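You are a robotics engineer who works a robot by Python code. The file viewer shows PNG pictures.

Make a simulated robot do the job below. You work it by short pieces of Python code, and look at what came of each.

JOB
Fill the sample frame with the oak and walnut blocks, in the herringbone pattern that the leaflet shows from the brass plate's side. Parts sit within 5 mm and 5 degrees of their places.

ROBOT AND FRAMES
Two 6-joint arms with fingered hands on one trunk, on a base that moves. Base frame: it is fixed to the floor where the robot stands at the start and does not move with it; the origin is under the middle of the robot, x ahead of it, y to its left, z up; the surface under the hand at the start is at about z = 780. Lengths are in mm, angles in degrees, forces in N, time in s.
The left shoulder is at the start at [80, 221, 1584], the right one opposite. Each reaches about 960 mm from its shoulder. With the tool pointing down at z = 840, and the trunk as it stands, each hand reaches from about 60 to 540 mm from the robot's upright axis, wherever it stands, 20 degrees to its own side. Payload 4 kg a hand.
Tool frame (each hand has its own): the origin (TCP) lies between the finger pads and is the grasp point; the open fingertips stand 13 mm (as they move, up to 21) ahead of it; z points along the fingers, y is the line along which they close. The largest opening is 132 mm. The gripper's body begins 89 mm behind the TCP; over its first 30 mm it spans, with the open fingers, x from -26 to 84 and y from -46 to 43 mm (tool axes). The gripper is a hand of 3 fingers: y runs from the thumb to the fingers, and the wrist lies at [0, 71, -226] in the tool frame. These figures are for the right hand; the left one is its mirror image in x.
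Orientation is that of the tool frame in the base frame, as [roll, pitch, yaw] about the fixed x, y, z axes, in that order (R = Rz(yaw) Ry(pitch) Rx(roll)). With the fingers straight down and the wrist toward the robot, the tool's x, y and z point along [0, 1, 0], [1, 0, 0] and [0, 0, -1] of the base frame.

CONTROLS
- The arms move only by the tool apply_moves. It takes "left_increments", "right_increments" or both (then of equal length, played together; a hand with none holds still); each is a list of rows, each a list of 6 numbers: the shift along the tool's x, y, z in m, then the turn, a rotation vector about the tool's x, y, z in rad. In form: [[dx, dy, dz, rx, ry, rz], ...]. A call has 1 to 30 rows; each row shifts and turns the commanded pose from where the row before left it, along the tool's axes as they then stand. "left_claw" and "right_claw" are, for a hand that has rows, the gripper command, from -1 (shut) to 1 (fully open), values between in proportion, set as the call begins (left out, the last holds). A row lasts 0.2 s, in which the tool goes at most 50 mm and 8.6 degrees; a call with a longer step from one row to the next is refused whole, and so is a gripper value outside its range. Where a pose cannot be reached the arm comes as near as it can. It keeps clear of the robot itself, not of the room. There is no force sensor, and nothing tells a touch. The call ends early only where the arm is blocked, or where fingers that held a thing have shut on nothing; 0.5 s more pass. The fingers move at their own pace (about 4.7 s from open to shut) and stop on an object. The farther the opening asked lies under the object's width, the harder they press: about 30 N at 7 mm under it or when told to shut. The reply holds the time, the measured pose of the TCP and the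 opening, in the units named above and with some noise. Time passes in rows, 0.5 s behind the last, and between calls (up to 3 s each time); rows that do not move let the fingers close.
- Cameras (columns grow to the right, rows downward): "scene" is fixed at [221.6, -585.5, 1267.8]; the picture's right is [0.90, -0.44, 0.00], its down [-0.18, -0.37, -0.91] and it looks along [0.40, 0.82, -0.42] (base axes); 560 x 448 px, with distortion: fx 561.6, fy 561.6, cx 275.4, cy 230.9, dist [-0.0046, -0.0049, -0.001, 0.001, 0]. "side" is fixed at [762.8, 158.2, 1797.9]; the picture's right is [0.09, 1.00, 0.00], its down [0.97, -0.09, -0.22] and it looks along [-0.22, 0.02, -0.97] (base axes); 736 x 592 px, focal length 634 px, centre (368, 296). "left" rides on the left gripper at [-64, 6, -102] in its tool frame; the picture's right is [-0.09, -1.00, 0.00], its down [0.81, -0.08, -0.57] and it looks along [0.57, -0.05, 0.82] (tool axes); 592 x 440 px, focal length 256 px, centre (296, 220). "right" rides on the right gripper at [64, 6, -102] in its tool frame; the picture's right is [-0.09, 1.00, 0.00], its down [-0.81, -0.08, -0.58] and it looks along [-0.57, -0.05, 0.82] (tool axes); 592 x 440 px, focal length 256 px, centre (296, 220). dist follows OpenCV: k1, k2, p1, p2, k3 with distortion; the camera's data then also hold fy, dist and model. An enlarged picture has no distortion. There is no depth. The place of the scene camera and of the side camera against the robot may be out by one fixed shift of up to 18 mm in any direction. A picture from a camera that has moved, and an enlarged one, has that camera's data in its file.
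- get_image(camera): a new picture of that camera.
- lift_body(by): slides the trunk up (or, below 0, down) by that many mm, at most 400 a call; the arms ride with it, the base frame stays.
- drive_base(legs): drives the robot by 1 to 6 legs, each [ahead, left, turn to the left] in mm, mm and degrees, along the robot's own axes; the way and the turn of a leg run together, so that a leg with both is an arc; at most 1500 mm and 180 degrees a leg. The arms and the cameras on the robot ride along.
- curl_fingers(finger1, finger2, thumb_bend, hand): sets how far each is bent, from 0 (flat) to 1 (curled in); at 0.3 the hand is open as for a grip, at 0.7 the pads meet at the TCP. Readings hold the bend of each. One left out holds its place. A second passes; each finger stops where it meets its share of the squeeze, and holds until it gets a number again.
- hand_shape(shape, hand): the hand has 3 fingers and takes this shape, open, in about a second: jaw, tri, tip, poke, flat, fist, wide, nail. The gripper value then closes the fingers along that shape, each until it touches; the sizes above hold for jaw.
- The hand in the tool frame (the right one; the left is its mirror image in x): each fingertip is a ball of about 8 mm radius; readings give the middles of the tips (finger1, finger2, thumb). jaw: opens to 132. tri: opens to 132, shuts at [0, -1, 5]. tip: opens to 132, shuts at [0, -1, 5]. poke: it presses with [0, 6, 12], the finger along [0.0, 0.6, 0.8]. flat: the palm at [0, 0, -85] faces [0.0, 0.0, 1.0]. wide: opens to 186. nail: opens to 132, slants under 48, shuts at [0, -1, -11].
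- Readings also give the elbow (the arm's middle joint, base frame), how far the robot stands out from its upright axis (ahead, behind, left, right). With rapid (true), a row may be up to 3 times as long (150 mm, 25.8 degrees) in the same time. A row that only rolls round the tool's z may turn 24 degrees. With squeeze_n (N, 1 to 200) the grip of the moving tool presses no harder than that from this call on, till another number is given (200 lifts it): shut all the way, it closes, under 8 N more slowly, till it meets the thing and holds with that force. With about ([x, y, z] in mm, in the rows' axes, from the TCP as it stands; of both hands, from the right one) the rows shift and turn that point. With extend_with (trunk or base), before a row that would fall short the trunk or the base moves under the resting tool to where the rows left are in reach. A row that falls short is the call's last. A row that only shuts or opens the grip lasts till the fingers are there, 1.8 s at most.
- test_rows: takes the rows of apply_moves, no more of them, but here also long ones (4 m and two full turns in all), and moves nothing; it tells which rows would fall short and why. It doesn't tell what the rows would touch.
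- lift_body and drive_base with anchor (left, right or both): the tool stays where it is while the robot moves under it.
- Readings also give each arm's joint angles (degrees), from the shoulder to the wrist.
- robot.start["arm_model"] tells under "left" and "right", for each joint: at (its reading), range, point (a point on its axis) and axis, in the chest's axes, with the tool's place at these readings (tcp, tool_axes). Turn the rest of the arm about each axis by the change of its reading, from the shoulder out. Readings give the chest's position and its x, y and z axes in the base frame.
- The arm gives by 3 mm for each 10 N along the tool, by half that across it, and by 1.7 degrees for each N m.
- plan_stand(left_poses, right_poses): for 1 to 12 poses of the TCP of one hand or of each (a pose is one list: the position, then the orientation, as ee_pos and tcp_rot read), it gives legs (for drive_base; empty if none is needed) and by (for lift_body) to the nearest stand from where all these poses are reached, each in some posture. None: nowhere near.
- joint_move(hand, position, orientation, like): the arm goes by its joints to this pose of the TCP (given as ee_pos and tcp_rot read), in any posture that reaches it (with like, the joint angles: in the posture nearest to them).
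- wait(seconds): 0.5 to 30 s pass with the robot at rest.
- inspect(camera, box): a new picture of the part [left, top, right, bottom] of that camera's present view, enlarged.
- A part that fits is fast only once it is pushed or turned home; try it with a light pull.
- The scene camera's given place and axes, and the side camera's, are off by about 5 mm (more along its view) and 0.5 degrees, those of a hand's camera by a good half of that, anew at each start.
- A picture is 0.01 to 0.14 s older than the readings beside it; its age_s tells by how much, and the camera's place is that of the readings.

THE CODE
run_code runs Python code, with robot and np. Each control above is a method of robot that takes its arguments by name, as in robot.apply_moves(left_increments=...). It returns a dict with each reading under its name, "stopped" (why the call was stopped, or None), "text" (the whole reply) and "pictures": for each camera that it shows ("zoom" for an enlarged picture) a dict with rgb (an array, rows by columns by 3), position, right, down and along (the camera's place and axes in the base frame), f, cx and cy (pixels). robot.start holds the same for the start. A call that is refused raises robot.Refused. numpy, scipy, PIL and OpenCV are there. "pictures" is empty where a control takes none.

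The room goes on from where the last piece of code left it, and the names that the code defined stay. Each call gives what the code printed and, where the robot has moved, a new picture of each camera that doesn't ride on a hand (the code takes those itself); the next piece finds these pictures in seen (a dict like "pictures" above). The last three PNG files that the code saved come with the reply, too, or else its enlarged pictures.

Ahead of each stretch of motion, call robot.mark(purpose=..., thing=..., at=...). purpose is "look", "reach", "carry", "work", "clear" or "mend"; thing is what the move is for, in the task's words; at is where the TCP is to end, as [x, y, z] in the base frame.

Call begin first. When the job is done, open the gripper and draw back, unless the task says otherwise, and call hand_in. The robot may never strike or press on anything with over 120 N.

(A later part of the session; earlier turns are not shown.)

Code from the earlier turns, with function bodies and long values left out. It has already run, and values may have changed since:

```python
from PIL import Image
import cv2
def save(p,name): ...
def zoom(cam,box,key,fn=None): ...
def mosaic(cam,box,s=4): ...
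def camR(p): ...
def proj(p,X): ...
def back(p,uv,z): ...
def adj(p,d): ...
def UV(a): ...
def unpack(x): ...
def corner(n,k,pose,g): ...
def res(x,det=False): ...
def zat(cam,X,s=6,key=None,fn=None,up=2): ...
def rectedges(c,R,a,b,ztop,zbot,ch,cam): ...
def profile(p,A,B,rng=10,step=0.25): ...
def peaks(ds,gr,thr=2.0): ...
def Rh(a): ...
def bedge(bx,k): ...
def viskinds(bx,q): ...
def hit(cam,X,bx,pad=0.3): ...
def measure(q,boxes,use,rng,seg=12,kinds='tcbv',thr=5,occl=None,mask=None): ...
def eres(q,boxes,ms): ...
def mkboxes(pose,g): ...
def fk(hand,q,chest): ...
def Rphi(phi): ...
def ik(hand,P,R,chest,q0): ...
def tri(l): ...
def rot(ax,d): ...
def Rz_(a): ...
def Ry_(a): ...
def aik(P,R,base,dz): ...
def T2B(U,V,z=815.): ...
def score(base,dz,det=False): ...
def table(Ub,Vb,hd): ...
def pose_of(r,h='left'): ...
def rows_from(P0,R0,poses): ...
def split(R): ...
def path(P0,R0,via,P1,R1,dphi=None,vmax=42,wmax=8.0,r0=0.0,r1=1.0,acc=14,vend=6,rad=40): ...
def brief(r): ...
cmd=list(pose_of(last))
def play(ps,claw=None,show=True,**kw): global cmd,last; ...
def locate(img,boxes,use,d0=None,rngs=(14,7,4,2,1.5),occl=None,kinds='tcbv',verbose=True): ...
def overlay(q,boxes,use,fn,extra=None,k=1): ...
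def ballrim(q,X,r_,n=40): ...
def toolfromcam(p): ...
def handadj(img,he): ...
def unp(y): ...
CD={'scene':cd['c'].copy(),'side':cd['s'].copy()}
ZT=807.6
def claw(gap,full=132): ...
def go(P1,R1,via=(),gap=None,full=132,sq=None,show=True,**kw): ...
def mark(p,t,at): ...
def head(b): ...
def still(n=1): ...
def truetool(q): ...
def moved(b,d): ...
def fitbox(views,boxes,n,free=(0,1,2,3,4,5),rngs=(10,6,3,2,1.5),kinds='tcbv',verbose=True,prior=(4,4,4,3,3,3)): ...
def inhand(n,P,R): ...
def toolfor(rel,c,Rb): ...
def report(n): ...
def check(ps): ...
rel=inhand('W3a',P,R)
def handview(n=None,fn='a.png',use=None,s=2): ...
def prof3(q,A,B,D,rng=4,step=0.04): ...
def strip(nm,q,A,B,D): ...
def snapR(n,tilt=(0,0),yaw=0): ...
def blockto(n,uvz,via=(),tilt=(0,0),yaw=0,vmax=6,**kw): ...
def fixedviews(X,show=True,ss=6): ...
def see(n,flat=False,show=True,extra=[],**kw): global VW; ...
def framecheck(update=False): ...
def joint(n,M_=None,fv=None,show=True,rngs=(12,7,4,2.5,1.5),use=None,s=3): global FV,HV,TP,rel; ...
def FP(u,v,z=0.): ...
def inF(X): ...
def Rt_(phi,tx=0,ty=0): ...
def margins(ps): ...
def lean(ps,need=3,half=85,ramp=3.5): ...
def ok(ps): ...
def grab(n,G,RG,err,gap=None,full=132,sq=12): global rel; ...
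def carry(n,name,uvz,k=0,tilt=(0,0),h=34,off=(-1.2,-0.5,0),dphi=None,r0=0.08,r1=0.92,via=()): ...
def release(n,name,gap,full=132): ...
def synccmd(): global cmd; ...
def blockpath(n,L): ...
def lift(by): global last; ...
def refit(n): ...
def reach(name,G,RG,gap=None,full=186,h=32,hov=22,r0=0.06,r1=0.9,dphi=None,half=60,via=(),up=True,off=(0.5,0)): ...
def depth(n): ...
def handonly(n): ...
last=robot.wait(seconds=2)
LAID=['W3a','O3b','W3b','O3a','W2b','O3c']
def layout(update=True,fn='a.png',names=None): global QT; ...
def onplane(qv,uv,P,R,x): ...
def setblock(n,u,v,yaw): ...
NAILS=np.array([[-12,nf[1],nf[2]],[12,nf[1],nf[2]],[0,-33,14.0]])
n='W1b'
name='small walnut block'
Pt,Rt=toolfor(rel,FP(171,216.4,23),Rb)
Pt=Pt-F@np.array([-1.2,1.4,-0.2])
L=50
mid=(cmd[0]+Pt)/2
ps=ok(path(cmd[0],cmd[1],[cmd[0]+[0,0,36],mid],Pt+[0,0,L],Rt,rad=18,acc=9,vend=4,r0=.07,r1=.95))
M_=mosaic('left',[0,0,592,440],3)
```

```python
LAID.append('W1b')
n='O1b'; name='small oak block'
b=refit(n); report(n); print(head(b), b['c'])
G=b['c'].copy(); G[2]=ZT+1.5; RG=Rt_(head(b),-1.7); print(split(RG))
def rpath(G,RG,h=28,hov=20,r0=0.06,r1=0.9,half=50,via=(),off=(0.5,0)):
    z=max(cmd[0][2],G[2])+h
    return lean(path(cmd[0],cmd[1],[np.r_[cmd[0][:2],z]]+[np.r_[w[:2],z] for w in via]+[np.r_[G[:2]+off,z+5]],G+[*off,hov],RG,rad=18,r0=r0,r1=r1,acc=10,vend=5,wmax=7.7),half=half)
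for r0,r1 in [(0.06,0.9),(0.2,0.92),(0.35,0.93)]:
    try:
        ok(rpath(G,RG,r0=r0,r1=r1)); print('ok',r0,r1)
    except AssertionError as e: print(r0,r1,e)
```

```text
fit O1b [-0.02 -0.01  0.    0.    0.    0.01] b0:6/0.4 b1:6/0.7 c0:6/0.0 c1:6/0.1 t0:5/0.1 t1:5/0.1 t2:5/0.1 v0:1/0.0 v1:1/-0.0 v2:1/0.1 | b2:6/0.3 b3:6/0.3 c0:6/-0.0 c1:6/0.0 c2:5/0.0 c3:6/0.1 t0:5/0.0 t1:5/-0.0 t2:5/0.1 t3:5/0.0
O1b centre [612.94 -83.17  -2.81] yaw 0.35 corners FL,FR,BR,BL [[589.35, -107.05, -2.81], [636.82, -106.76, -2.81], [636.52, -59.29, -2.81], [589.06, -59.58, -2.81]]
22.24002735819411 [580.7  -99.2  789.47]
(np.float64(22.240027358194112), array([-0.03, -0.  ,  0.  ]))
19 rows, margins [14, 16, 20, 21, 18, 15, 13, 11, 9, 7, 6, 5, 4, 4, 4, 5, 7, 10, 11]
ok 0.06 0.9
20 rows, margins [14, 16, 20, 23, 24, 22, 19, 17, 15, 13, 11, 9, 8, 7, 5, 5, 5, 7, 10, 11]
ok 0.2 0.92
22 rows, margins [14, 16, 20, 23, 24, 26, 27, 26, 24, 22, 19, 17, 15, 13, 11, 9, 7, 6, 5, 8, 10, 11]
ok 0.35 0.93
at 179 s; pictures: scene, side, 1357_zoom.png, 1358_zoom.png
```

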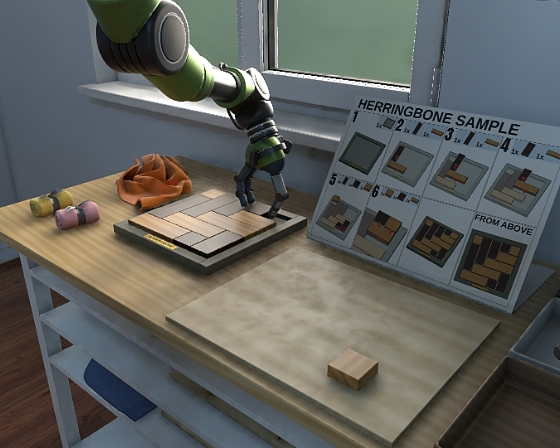

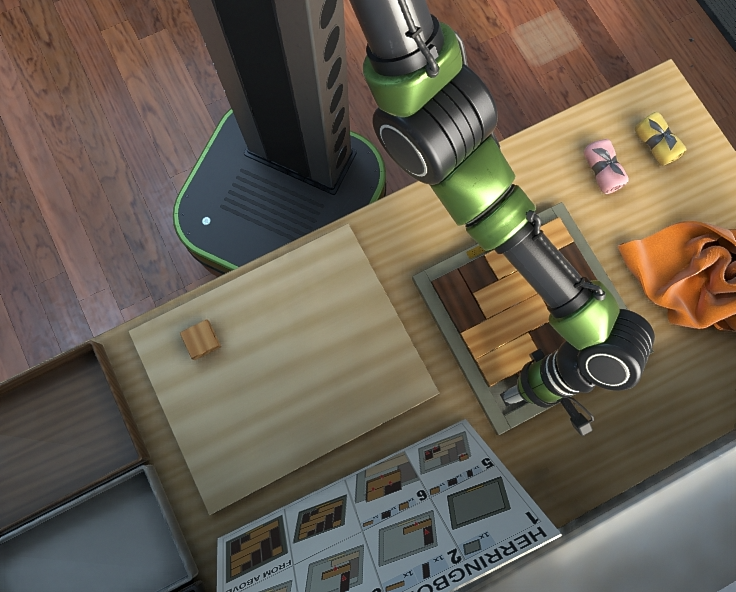

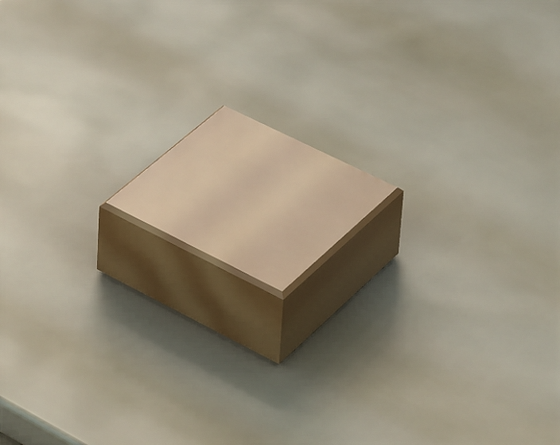

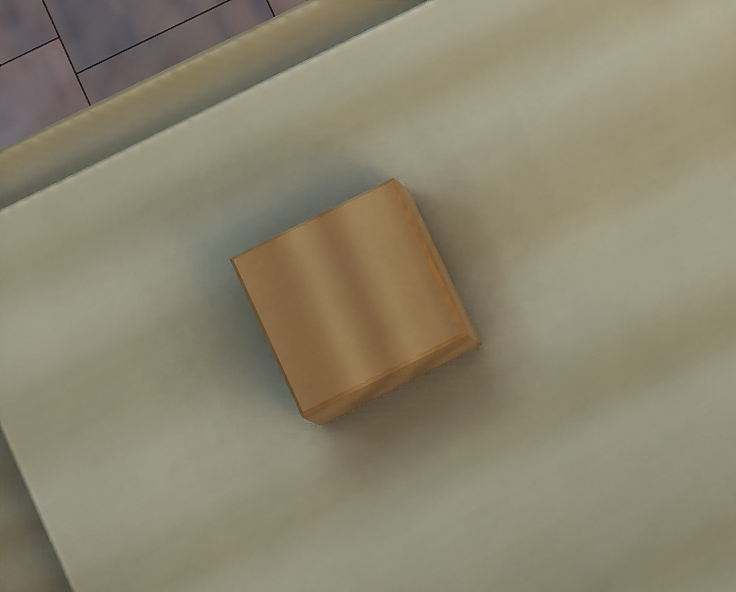

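```python
err=reach(name,G,RG,gap=56,h=34,hov=20,half=50,r0=0.15,r1=0.92); print(err)
layout(update=True,fn='b.png',names=['W2b','O2','W1b']); print(framecheck())
```

```text
20 rows, margins [14, 16, 20, 23, 21, 19, 16, 14, 12, 10, 9, 7, 6, 5, 4, 4, 5, 8, 10, 11]
t 184.3 stop None P [584.5 -98.9 830.5] phi 22.40 tilt [-1.6  0.   0. ] gap 55.7 tips [[-12.3, 36.2, 5.3], [11.8, 34.5, 5.5], [0.2, -37.0, 4.5]] q [-0.4, 4.8, 0.0, 76.9, 30.9, -104.6, 54.7] chest z 1516.9
  err [3.3 0.3 1.4] [-0.04  0.09  0.16]
locate 85 med 0.18 [ 1.69  4.06 -2.57 -0.02 -0.24 -0.41]
true-cmd [1.97 1.1  1.19] [-0.26  0.05  0.15]
[1.97 1.1  1.19]
   res [(4, 0.12), (8, 0.04), (4, 0.45), (8, 0.03)] W2b centre [119.78 192.91   0.  ] yaw -0.02 corners FL,FR,BR,BL [[96.03, 145.18, 0.0], [143.5, 145.16, 0.0], [143.53, 240.63, 0.0], [96.06, 240.65, 0.0]]
   res [(4, 0.05), (8, 0.44), (4, 0.05), (8, 0.16)] O2 centre [191.75 167.78   0.  ] yaw -0.33 corners FL,FR,BR,BL [[143.87, 144.32, 0.0], [239.34, 143.77, 0.0], [239.62, 191.23, 0.0], [144.15, 191.79, 0.0]]
   res [(4, 0.0), (4, 0.03), (4, 0.01), (4, 0.03)] W1b centre [167.57 216.58   0.  ] yaw 0.17 corners FL,FR,BR,BL [[143.9, 192.77, 0.0], [191.37, 192.92, 0.0], [191.23, 240.38, 0.0], [143.76, 240.24, 0.0]]
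frame moved (u,v,yaw) [-0.16  0.03] 0.002 [113, 182]
({'position': array([ 761.01,  148.57, 1802.06]), 'right': array([0.09, 1.  , 0.  ]), 'down': array([ 0.97, -0.09, -0.22]), 'along': array([-0.22,  0.02, -0.97]), 'rgb': array([[[195, 164, 115],
        [189, 160, 112],
        [189, 161, 112],
        ...,
        [184, 160, 115],
        [183, 159, 115],
        [183, 159, 115]],

       [[193, 163, 116],
        [191, 162, 114],
        [191, 162, 114],
        ...,
        [184, 160, 114],
        [183, 159, 114],
        [183, 159, 115]],

       [[193, 163, 116],
        [192, 163, 115],
        [193, 165, 117],
        ...,
        [185, 160, 114],
        [184, 160, 114],
        [184, 160, 115]],

       ...,

       [[ 73,  66,  52],
        [ 71,  64,  50],
        [ 70,  63,  50],
        ...,
        [ 81,  75,  57],
        [ 80,  73,  55],
        [ 80,  74,  55]],

       [[ 73,  65,  51],
        [ 72,  65,  51],
        [ 72,  66,  51],
        ...,
        [ 80,  73,  55],
        [ 79,  73,  55],
        [ 79,  73,  55]],

       [[ 73,  65,  51],
        [ 72,  65,  50],
        [ 72,  66,  51],
        ...,
        [ 80,  74,  56],
        [ 79,  73,  55],
        [ 79,  72,  55]]], shape=(980, 1020, 3), dtype=uint8), 'f': 2537.2, 'cx': -148, 'cy': 404}, {'position': array([ 228.36, -582.56, 1268.55]), 'right': array([ 0.89, -0.45, -0.01]), 'down': array([-0.19, -0.37, -0.91]), 'along': array([ 0.41,  0.81, -0.42]), 'rgb': array([[[176, 150, 112],
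        [177, 152, 114],
        [179, 154, 117],
        ...,
        [ 68,  75,  86],
        [ 68,  76,  87],
        [ 69,  77,  87]],

       [[174, 148, 110],
        [174, 149, 110],
        [174, 149, 111],
        ...,
        [ 68,  76,  87],
        [ 68,  76,  87],
        [ 68,  76,  87]],

       [[174, 149, 110],
        [173, 148, 109],
        [173, 148, 110],
        ...,
        [ 67,  75,  86],
        [ 68,  76,  87],
        [ 68,  76,  87]],

       ...,

       [[217, 189, 146],
        [217, 189, 146],
        [217, 188, 146],
        ...,
        [175, 165, 145],
        [175, 165, 145],
        [176, 165, 146]],

       [[217, 189, 145],
        [217, 189, 145],
        [216, 188, 145],
        ...,
        [175, 164, 145],
        [175, 165, 146],
        [176, 166, 147]],

       [[216, 187, 144],
        [216, 187, 144],
        [216, 188, 145],
        ...,
        [174, 162, 143],
        [175, 165, 146],
        [176, 165, 146]]], shape=(400, 840, 3), dtype=uint8), 'f': 2246.4, 'cx': 681.5999999999999, 'cy': 183.60000000000002})
at 184 s; pictures: scene, side, a.png, b.png
```

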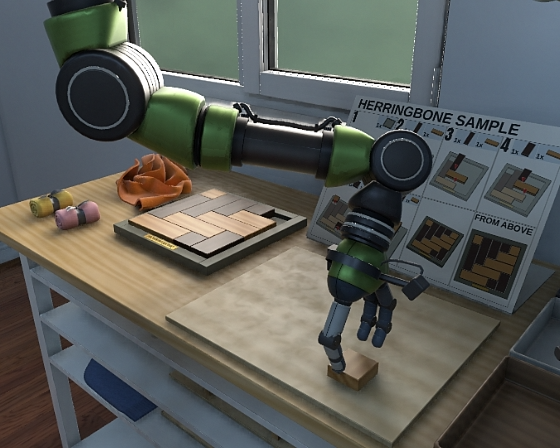

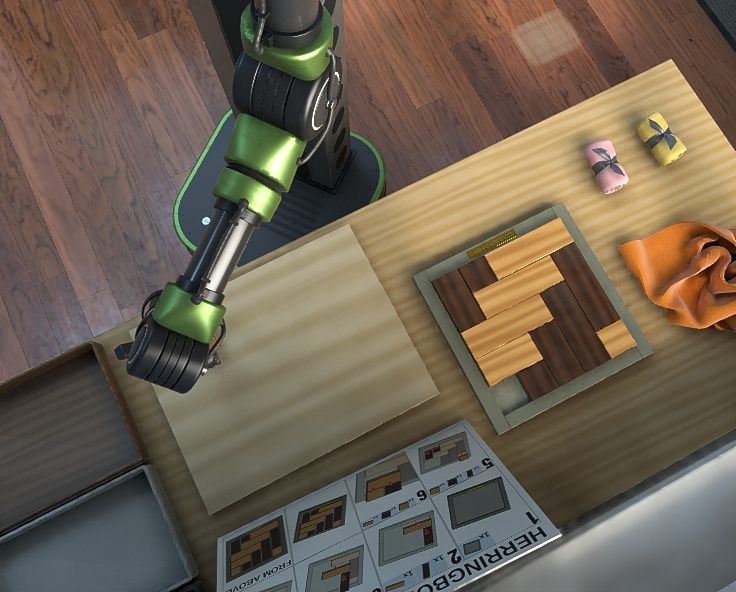

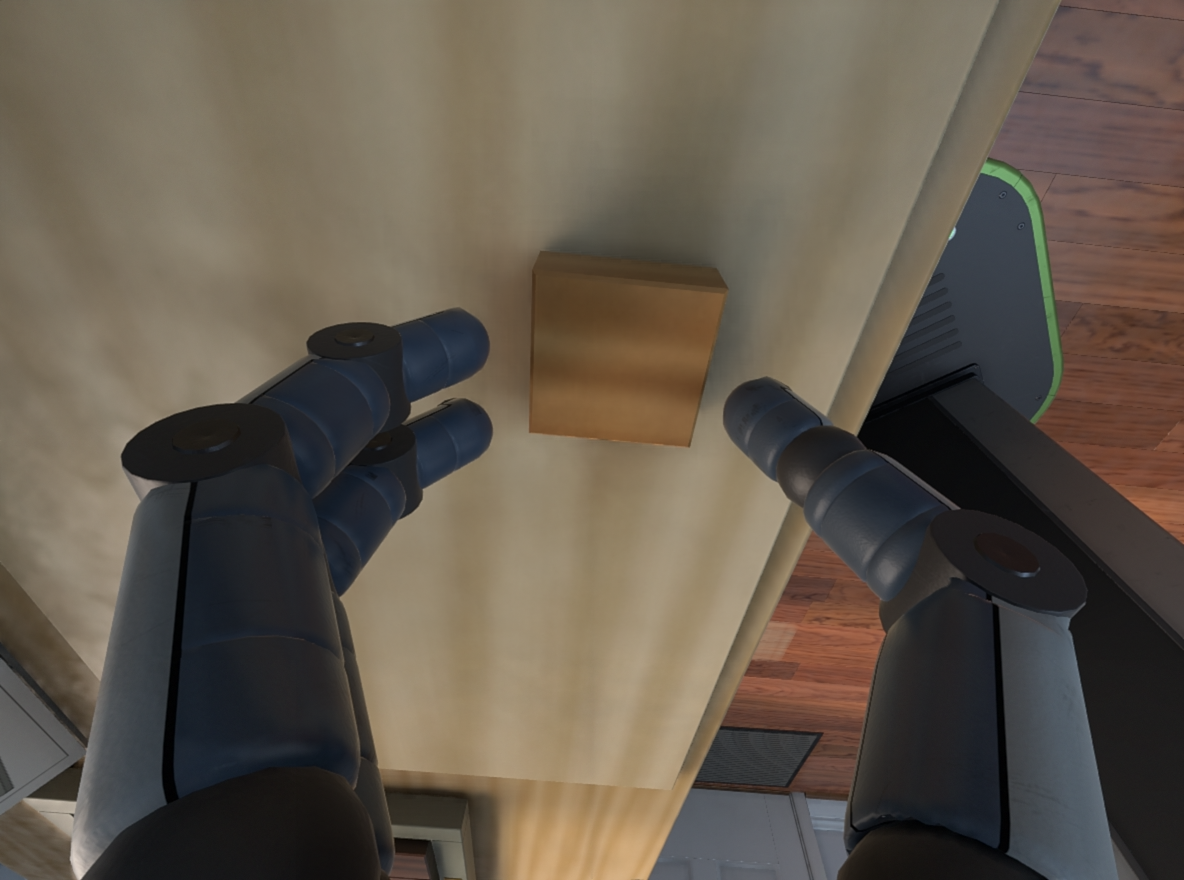

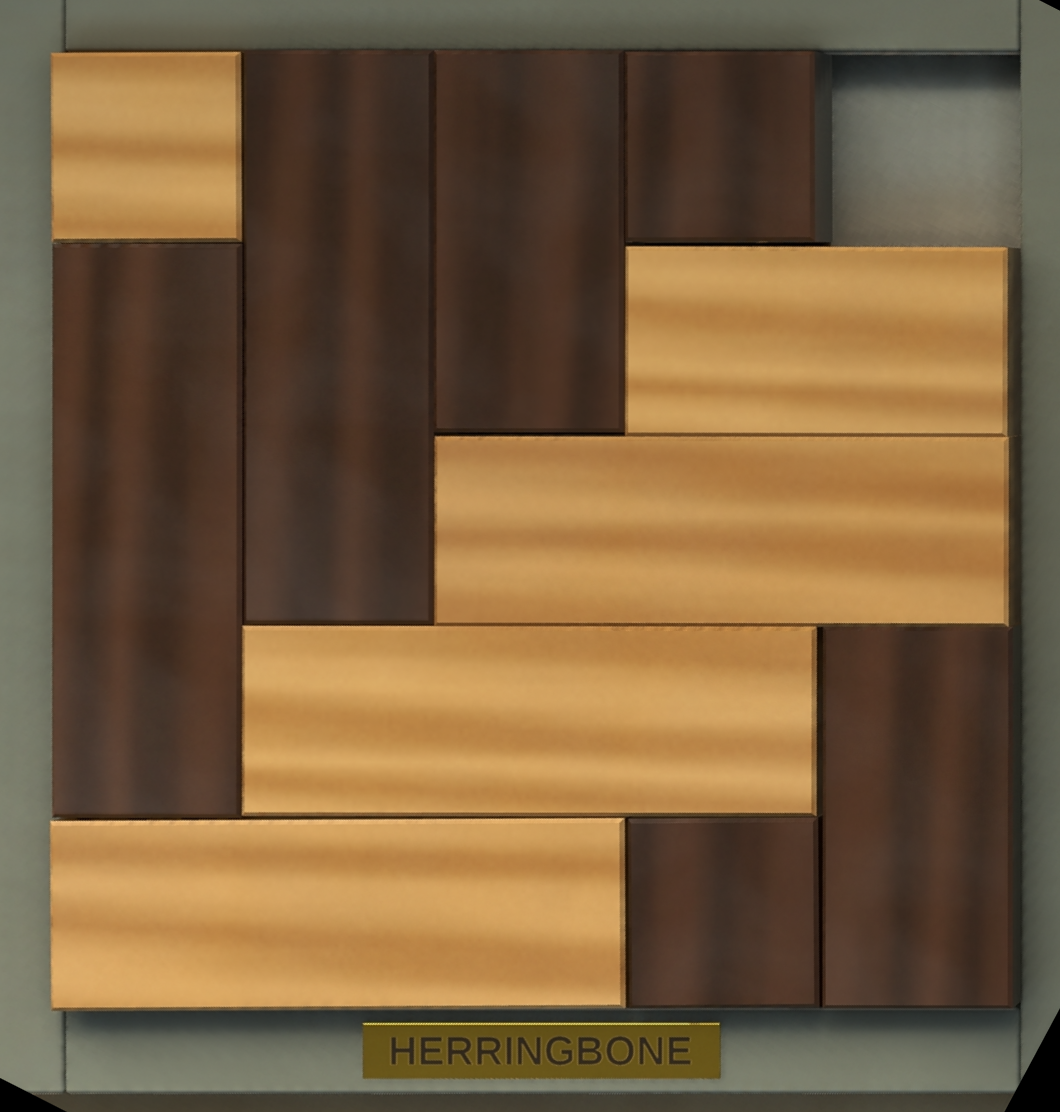

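```python
q=grab(n,G,RG,err,full=186,sq=9); depth(n); print(rel[0], rel[0][2]-18.12, last['left_finger_gap'])
```

```text
t 186.9 stop None P [580.7 -98.8 807.7] phi 22.40 tilt [-1.6  0.   0. ] gap 44.2 tips [[-12.3, 30.4, 5.0], [11.4, 29.9, 4.4], [0.2, -29.8, 2.7]] q [-0.7, 5.6, 0.0, 72.2, 30.5, -101.1, 52.9] chest z 1516.9
  err [ 1.97  1.5  -0.21] [-0.04  0.09  0.16]
cam dev [ 0.79 -0.5   0.51 -0.12  0.03  0.07] slip [ 0.35 -0.11  0.98 -0.13  0.52 -0.12] env 40 0.21
   b1:6/0.2 c0:6/-0.2 c1:6/0.0 c2:4/0.0 c3:6/0.5 t0:5/-0.1 t1:3/0.2 t2:5/-0.3 v1:1/0.0 v2:1/-0.3 | b0:4/0.0 b1:6/0.3 c0:3/0.0 c1:6/-0.1 c3:3/-0.3 t0:3/-0.0 t1:5/-0.1 t2:5/0.1 v0:1/-0.1 v1:1/-0.1 v2:1/-0.1 | b3:2/-0.4 c2:1/-0.4 c3:2/0.1 t2:1/0.1 t3:2/0.3
   true-cmd (uvz) [-0.65  2.19  0.66] [-0.16 -0.2   0.14]
O1b centre [612.88 -82.99  -2.35] yaw 0.37 corners FL,FR,BR,BL [[589.3, -106.87, -2.12], [636.76, -106.56, -2.02], [636.46, -59.1, -2.59], [588.99, -59.41, -2.69]]
   tips (uvz) [[624.6, -52.6, 12.2], [600.9, -53.3, 12.7], [612.6, -112.9, 12.8]]
tip depth [3.27 2.72 3.33]
[-0.24 -0.28 18.65] 0.5262741273937479 44.2
at 187 s; pictures: scene, side, a.png
```

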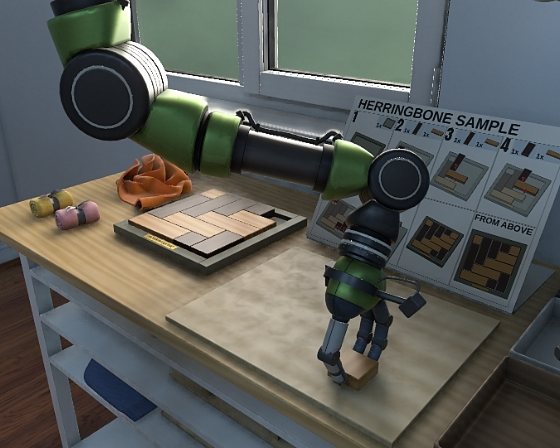

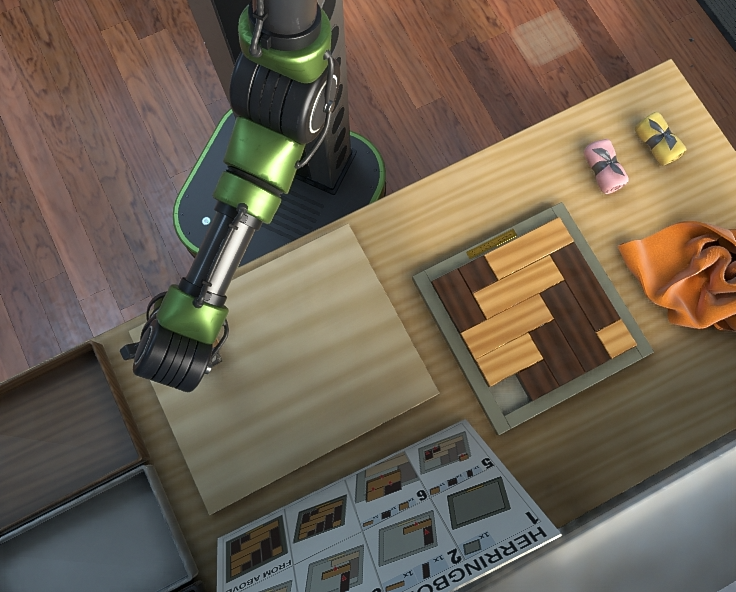

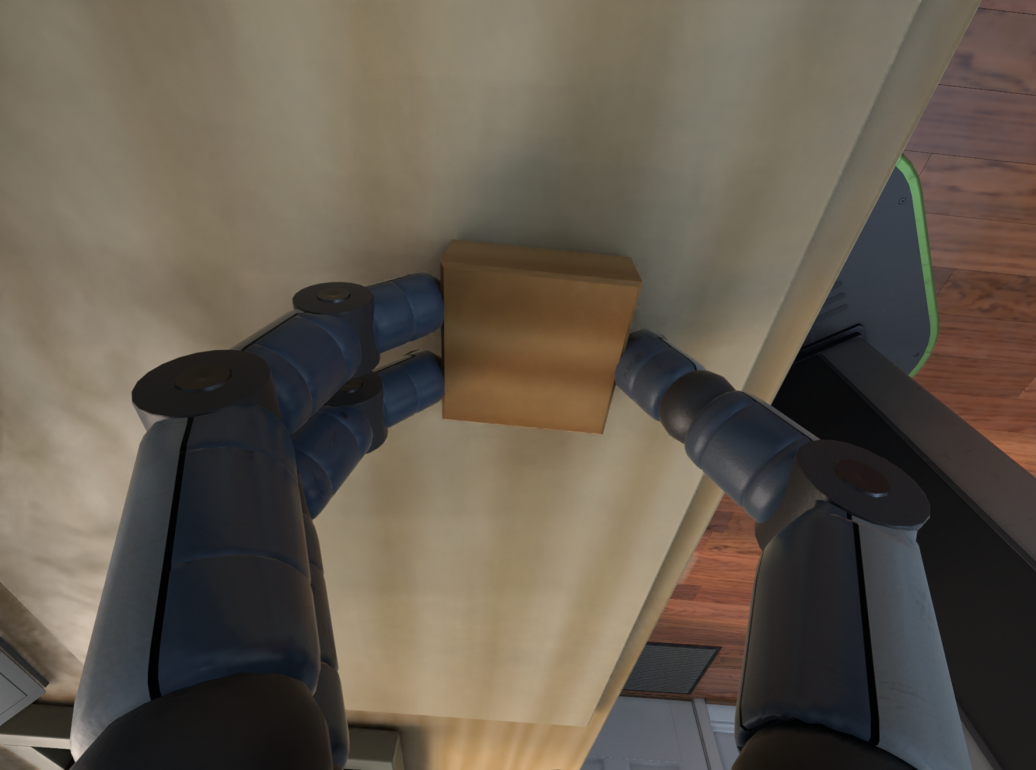

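```python
def ray_(p,uv):
    d=np.array(p['along'])+np.array(p['right'])*(uv[0]-p['cx'])/p['f']+np.array(p['down'])*(uv[1]-p['cy'])/p['f']
    return np.array(p['position']),d/np.linalg.norm(d)
def tri_(a,b):
    A=np.zeros((3,3));B=np.zeros(3)
    for o,d in (a,b):
        M=np.eye(3)-np.outer(d,d);A+=M;B+=M@o
    return np.linalg.solve(A,B)
S1=adj(seen['scene'],CD['scene']); S2=adj(seen['side'],CD['side'])
print(inF(tri_(ray_(S1,(307,240)),ray_(S2,(465,420)))), inF(tri_(ray_(S1,(358,95)),ray_(S2,(562,535)))))
```

```text
[294.96 220.24 -16.72] [300.38 370.44 252.49]
at 187 s; pictures: none, as the robot has not moved
```

```python
q=carry(n,name,(216.0,216.1,23),k=1,tilt=(0,5),off=(-0.6,1.7,0),h=33,r0=0.07,r1=0.88); print(inF(TP[0]+NAILS@TP[1].T), last['left_finger_gap'])
```

```text
19 rows, margins [14, 12, 8, 8, 8, 9, 10, 11, 13, 15, 17, 19, 22, 24, 24, 21, 19, 17, 17]
t 191.9 stop None P [711.4 378.2 833.5] phi 112.00 tilt [-7.3 -0.  -0. ] gap 44.2 tips [[-12.3, 30.4, 5.0], [11.4, 29.9, 4.4], [0.2, -29.8, 2.7]] q [65.8, 19.9, 0.0, 57.8, 32.0, -86.8, 71.9] chest z 1517.2
  err [ 1.81  0.72 -0.31] [ 0.03  0.11 -0.  ]
cam dev [ 0.5   0.62  0.35  0.09 -0.01 -0.  ] slip [ 0.14 -0.01  0.29 -0.07 -0.1  -0.02] env 307 0.32
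   b1:6/-0.0 c0:6/-0.0 c1:6/-0.0 c2:4/0.1 c3:6/0.2 t0:5/0.1 t1:5/0.3 t2:5/0.2 v1:1/-0.0 v2:1/-0.0 | b0:5/-0.6 b3:6/-0.4 c0:3/0.2 c3:6/0.1 t0:3/0.2 t1:4/-0.0 t2:5/-0.0 t3:5/0.1 v0:1/-0.1 v3:1/0.0 | b0:2/0.2 c0:1/0.1 c2:1/-0.0 t0:1/-1.3 t2:1/0.5
   true-cmd (uvz) [-0.82  2.2  -1.05] [-0.04 -0.08  0.05]
O1b centre [215.87 216.71  22.24] yaw 0.03 corners FL,FR,BR,BL [[192.23, 192.97, 24.22], [239.52, 192.99, 20.23], [239.5, 240.46, 20.26], [192.21, 240.43, 24.25]]
   tips (uvz) [[187.0, 228.6, 39.3], [187.7, 204.9, 39.8], [247.1, 216.2, 34.1]]
[[184.45 228.25  31.2 ]
 [184.52 204.25  31.18]
 [248.86 216.44  22.49]] 44.2
at 192 s; pictures: scene, side, b.png, c.png, a.png
```

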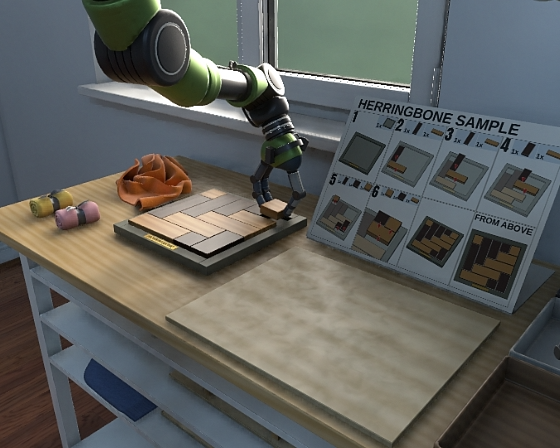

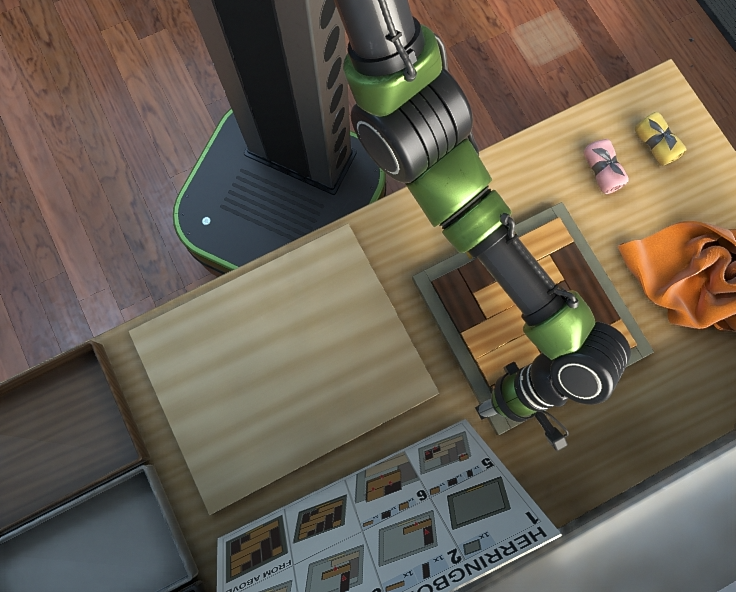

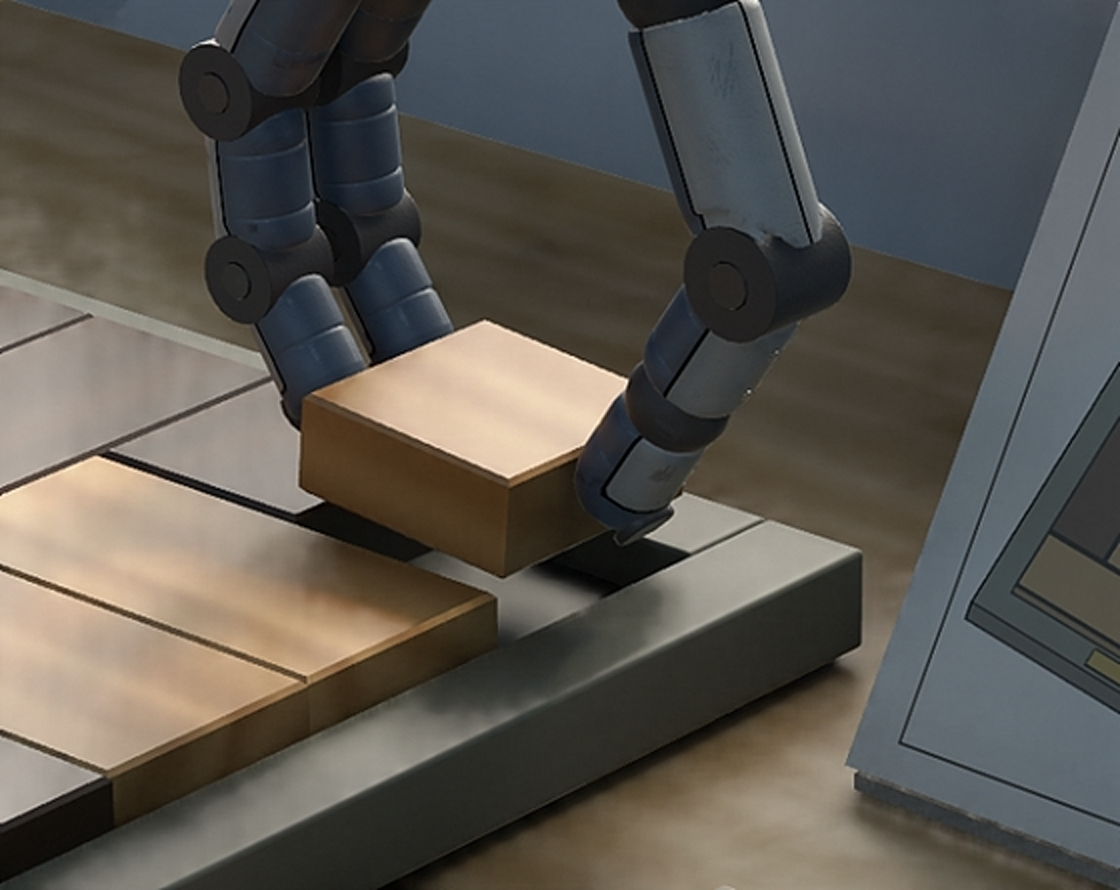

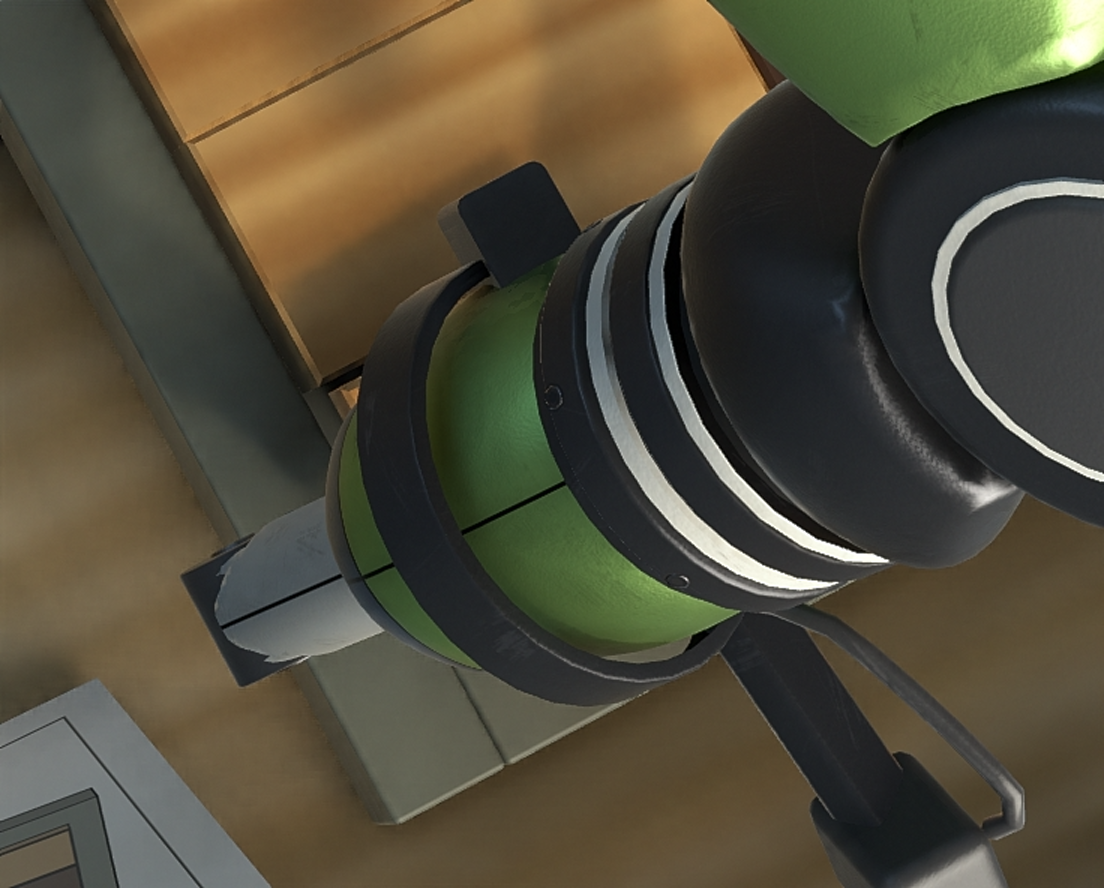

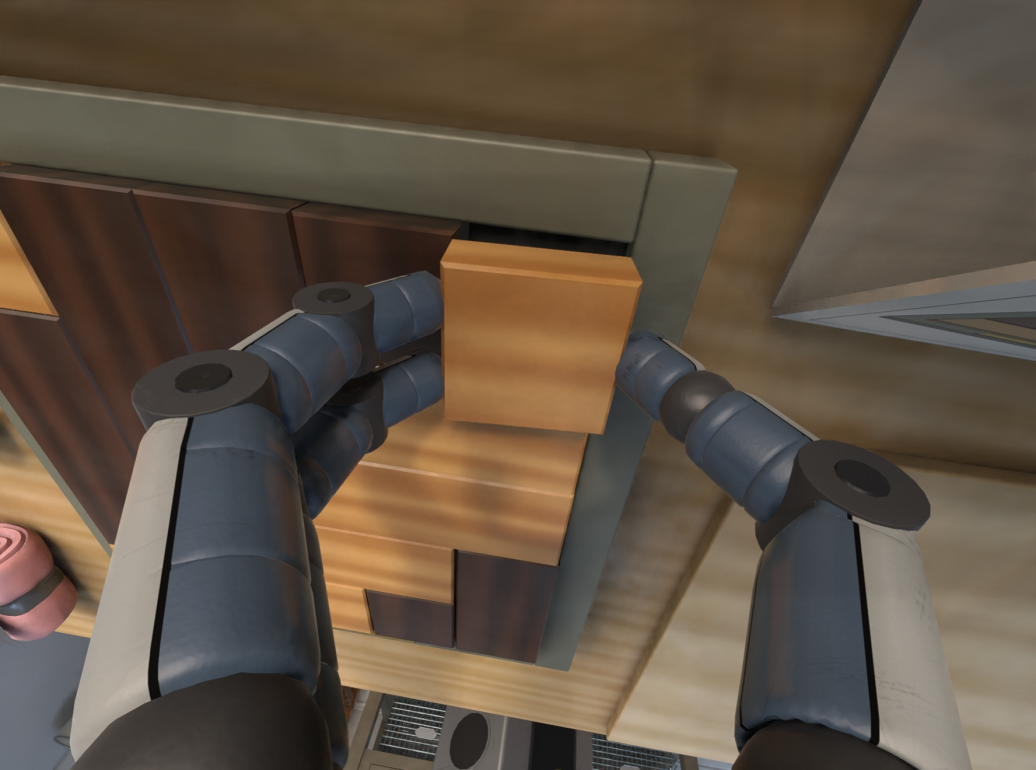

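```python
blockpath(n,[(215.8,216.3,19.5,0,5,0),(215.7,216.1,16,0,5,-0.05),(215.7,216.0,13,0,5,-0.05),(215.7,216.0,11,0,5,-0.05),(215.7,216.0,10.1,0,5,-0.05)])
q=joint(n,show=True); print(inF(TP[0]+NAILS@TP[1].T), last['left_finger_gap'])
```

```text
t 193.1 stop None P [709.4 377.2 820.9] phi 111.99 tilt [-7.3  0.1  0. ] gap 44.2 tips [[-12.3, 30.4, 5.0], [11.4, 29.9, 4.4], [0.2, -29.8, 2.7]] q [65.7, 20.7, 0.0, 54.6, 32.1, -84.7, 70.7] chest z 1517.3
  err [ 0.5  -0.12 -0.76] [-0.16  0.1   0.07]
cam dev [ 0.3  -0.53  1.48 -0.05 -0.06  0.05] slip [ 0.04  0.    0.09 -0.07 -0.05  0.02] env 292 0.4
   b1:6/-0.0 c0:6/-0.0 c1:6/-0.1 c2:4/0.2 c3:6/0.3 t0:5/0.1 t1:5/0.2 t2:5/0.4 v1:1/-0.1 v2:1/0.2 | b0:6/0.1 c0:3/0.1 c3:6/0.0 t0:3/0.1 t1:4/0.1 t2:5/-0.2 t3:5/0.0 | b0:1/-0.4 c1:2/0.3 c2:3/-0.4 t2:1/-0.2
   true-cmd (uvz) [-0.42  2.35 -0.58] [-0.08 -0.28  0.17]
O1b centre [216.17 216.17  10.65] yaw 0.09 corners FL,FR,BR,BL [[192.56, 192.4, 12.61], [239.86, 192.48, 8.71], [239.78, 239.94, 8.69], [192.48, 239.87, 12.59]]
   tips (uvz) [[187.3, 228.0, 27.6], [188.0, 204.3, 28.2], [247.4, 215.7, 22.4]]
[[184.73 227.65  19.5 ]
 [184.82 203.65  19.51]
 [249.15 215.89  10.82]] 44.2
at 193 s; pictures: scene, side, b.png, c.png, a.png
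```

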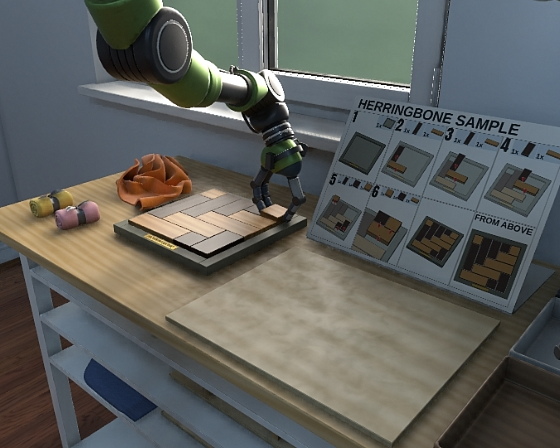

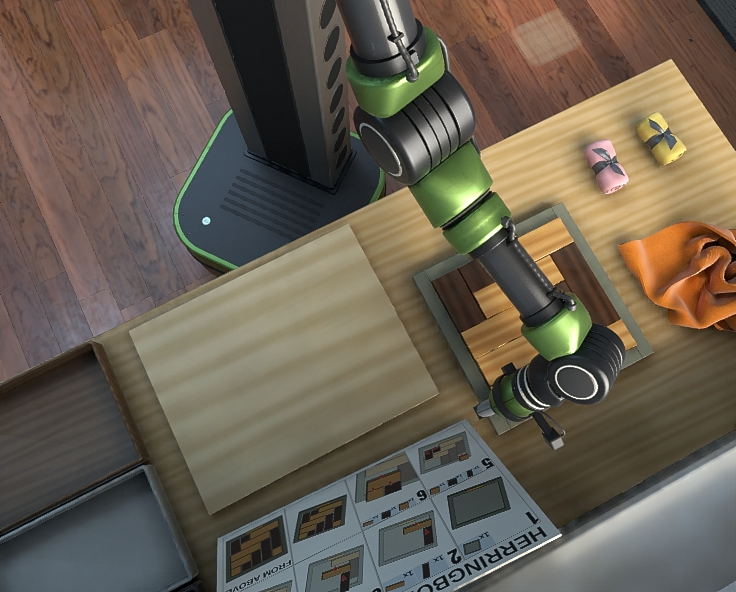

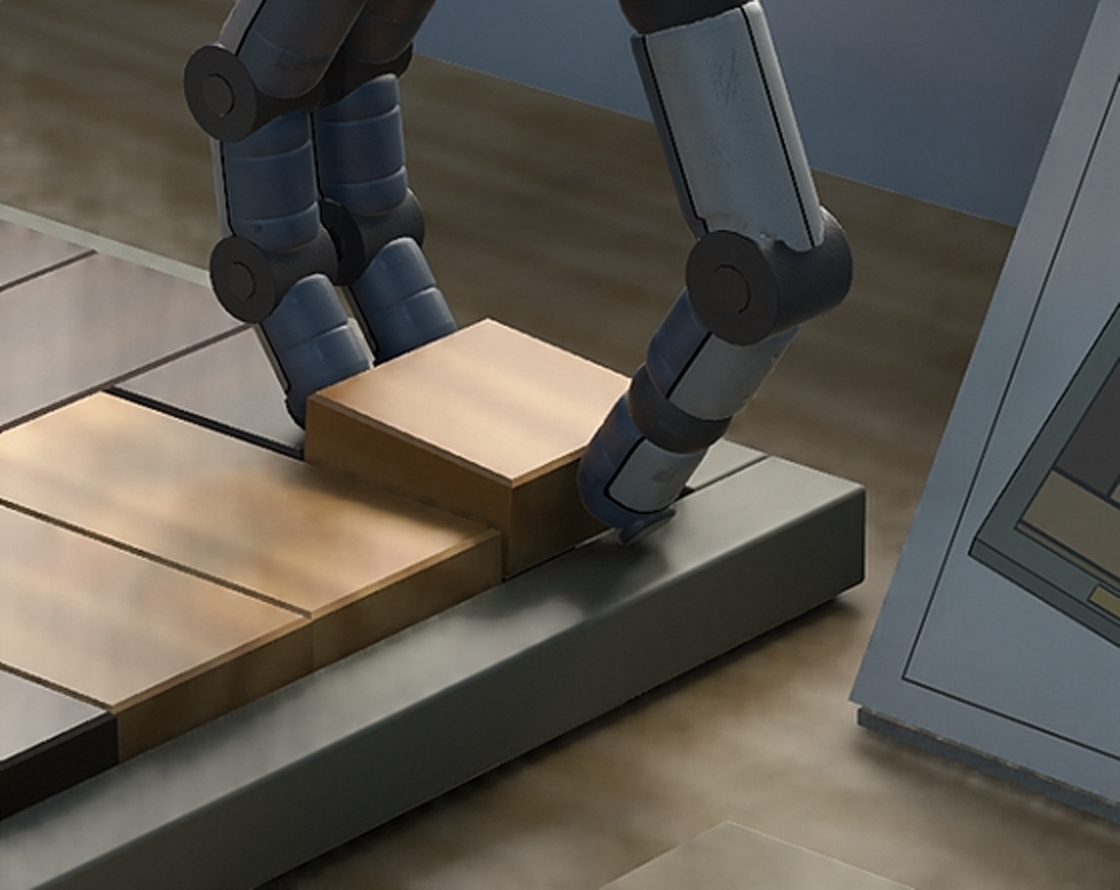

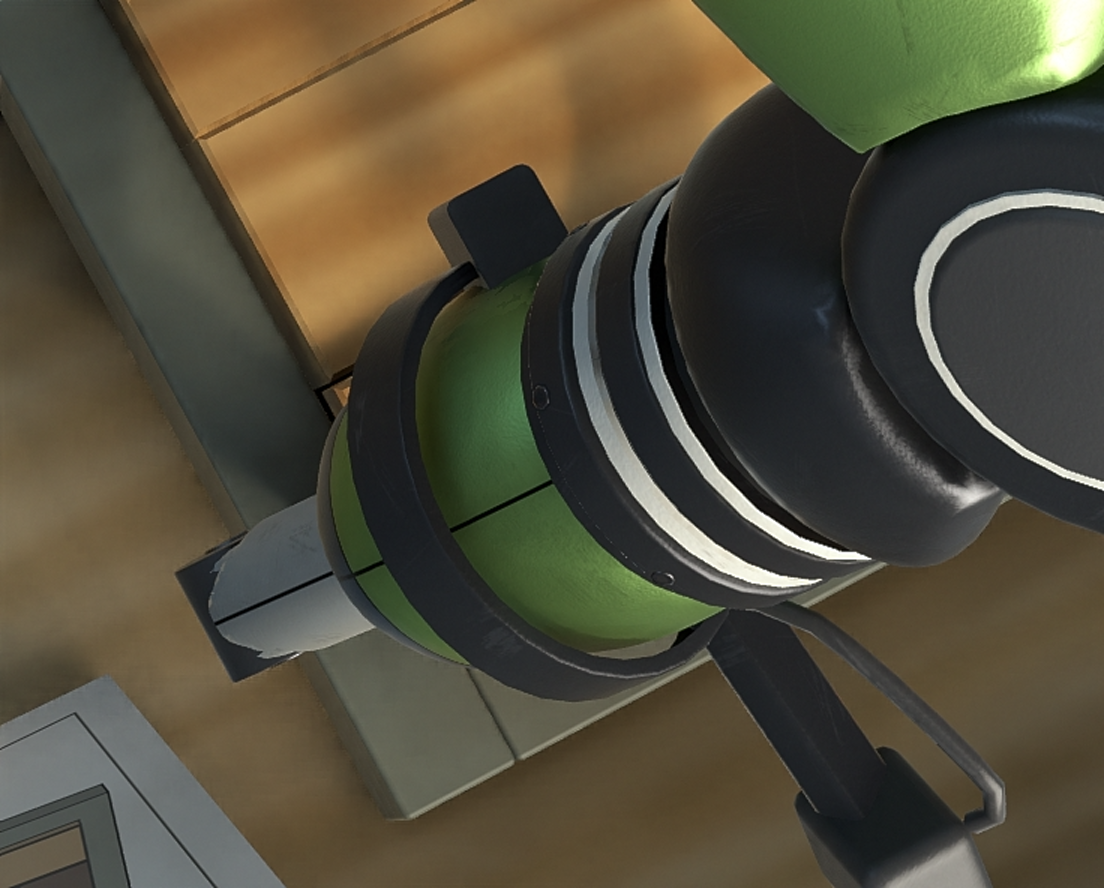

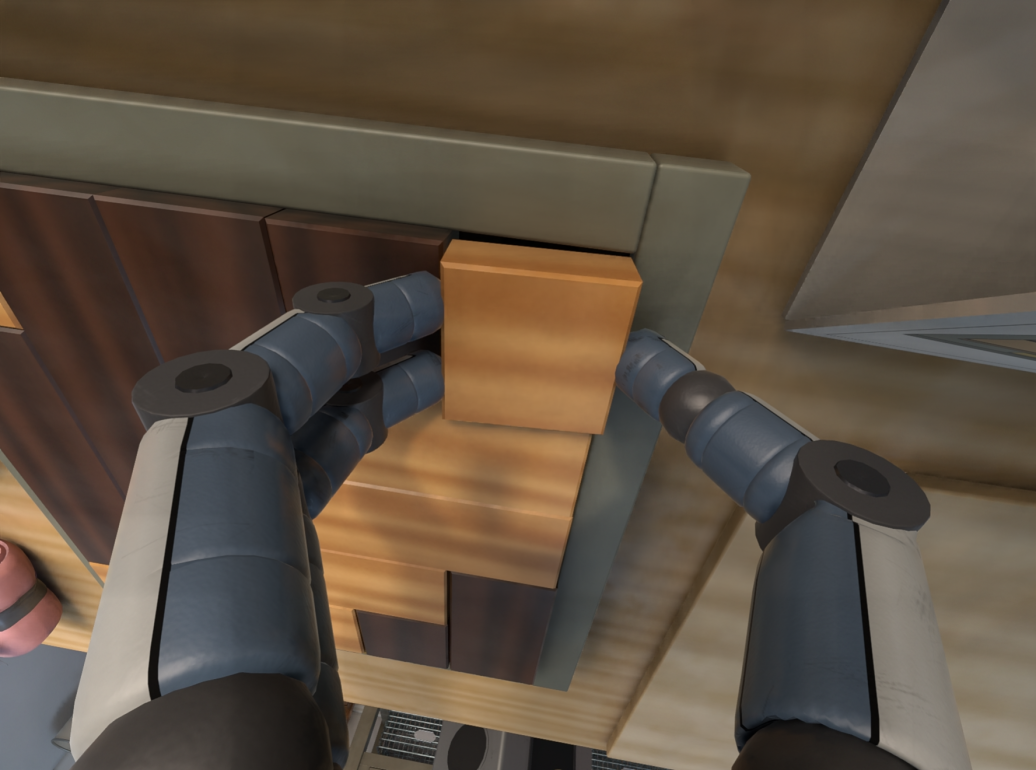

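```python
blockpath(n,[(215.8,216.15,9.8,0,4.75,0.05)])
release(n,name,55,186); see(n,flat=True)
M_=mosaic('left',[0,0,592,440],3); Image.fromarray(cv2.resize(M_['rgb'],(1036,770),interpolation=cv2.INTER_AREA)).save('a.png')
```

```text
t 193.9 stop None P [709.  377.7 820.6] phi 112.01 tilt [-7.4 -0.1  0. ] gap 43.6 tips [[-12.0, 29.4, 5.1], [12.5, 29.6, 4.7], [0.4, -30.9, 4.0]] q [65.8, 20.6, 0.0, 54.6, 32.0, -84.6, 70.6] chest z 1517.3
  err [ 0.27  0.06 -0.21] [-0.04 -0.03  0.12]
gap 55.3 [[-11.7, 35.5, 5.1], [11.9, 35.0, 5.5], [0.5, -37.2, 5.3]]
fit O1b [-0.04 -0.69  0.    0.    0.   -0.15] b0:2/0.2 c0:5/-0.1 c3:6/0.7 t0:5/-0.0 t1:4/0.1 t2:5/-0.0 t3:5/-0.2 v0:1/0.1 | b0:2/0.2 c0:1/1.1 c1:1/-1.6 c2:1/0.1
O1b centre [216.43 215.85   0.  ] yaw -0.10 corners FL,FR,BR,BL [[192.66, 192.16, 0.0], [240.12, 192.08, 0.0], [240.2, 239.55, 0.0], [192.73, 239.63, 0.0]]
at 196 s; pictures: scene, side, b.png, c.png, a.png
```

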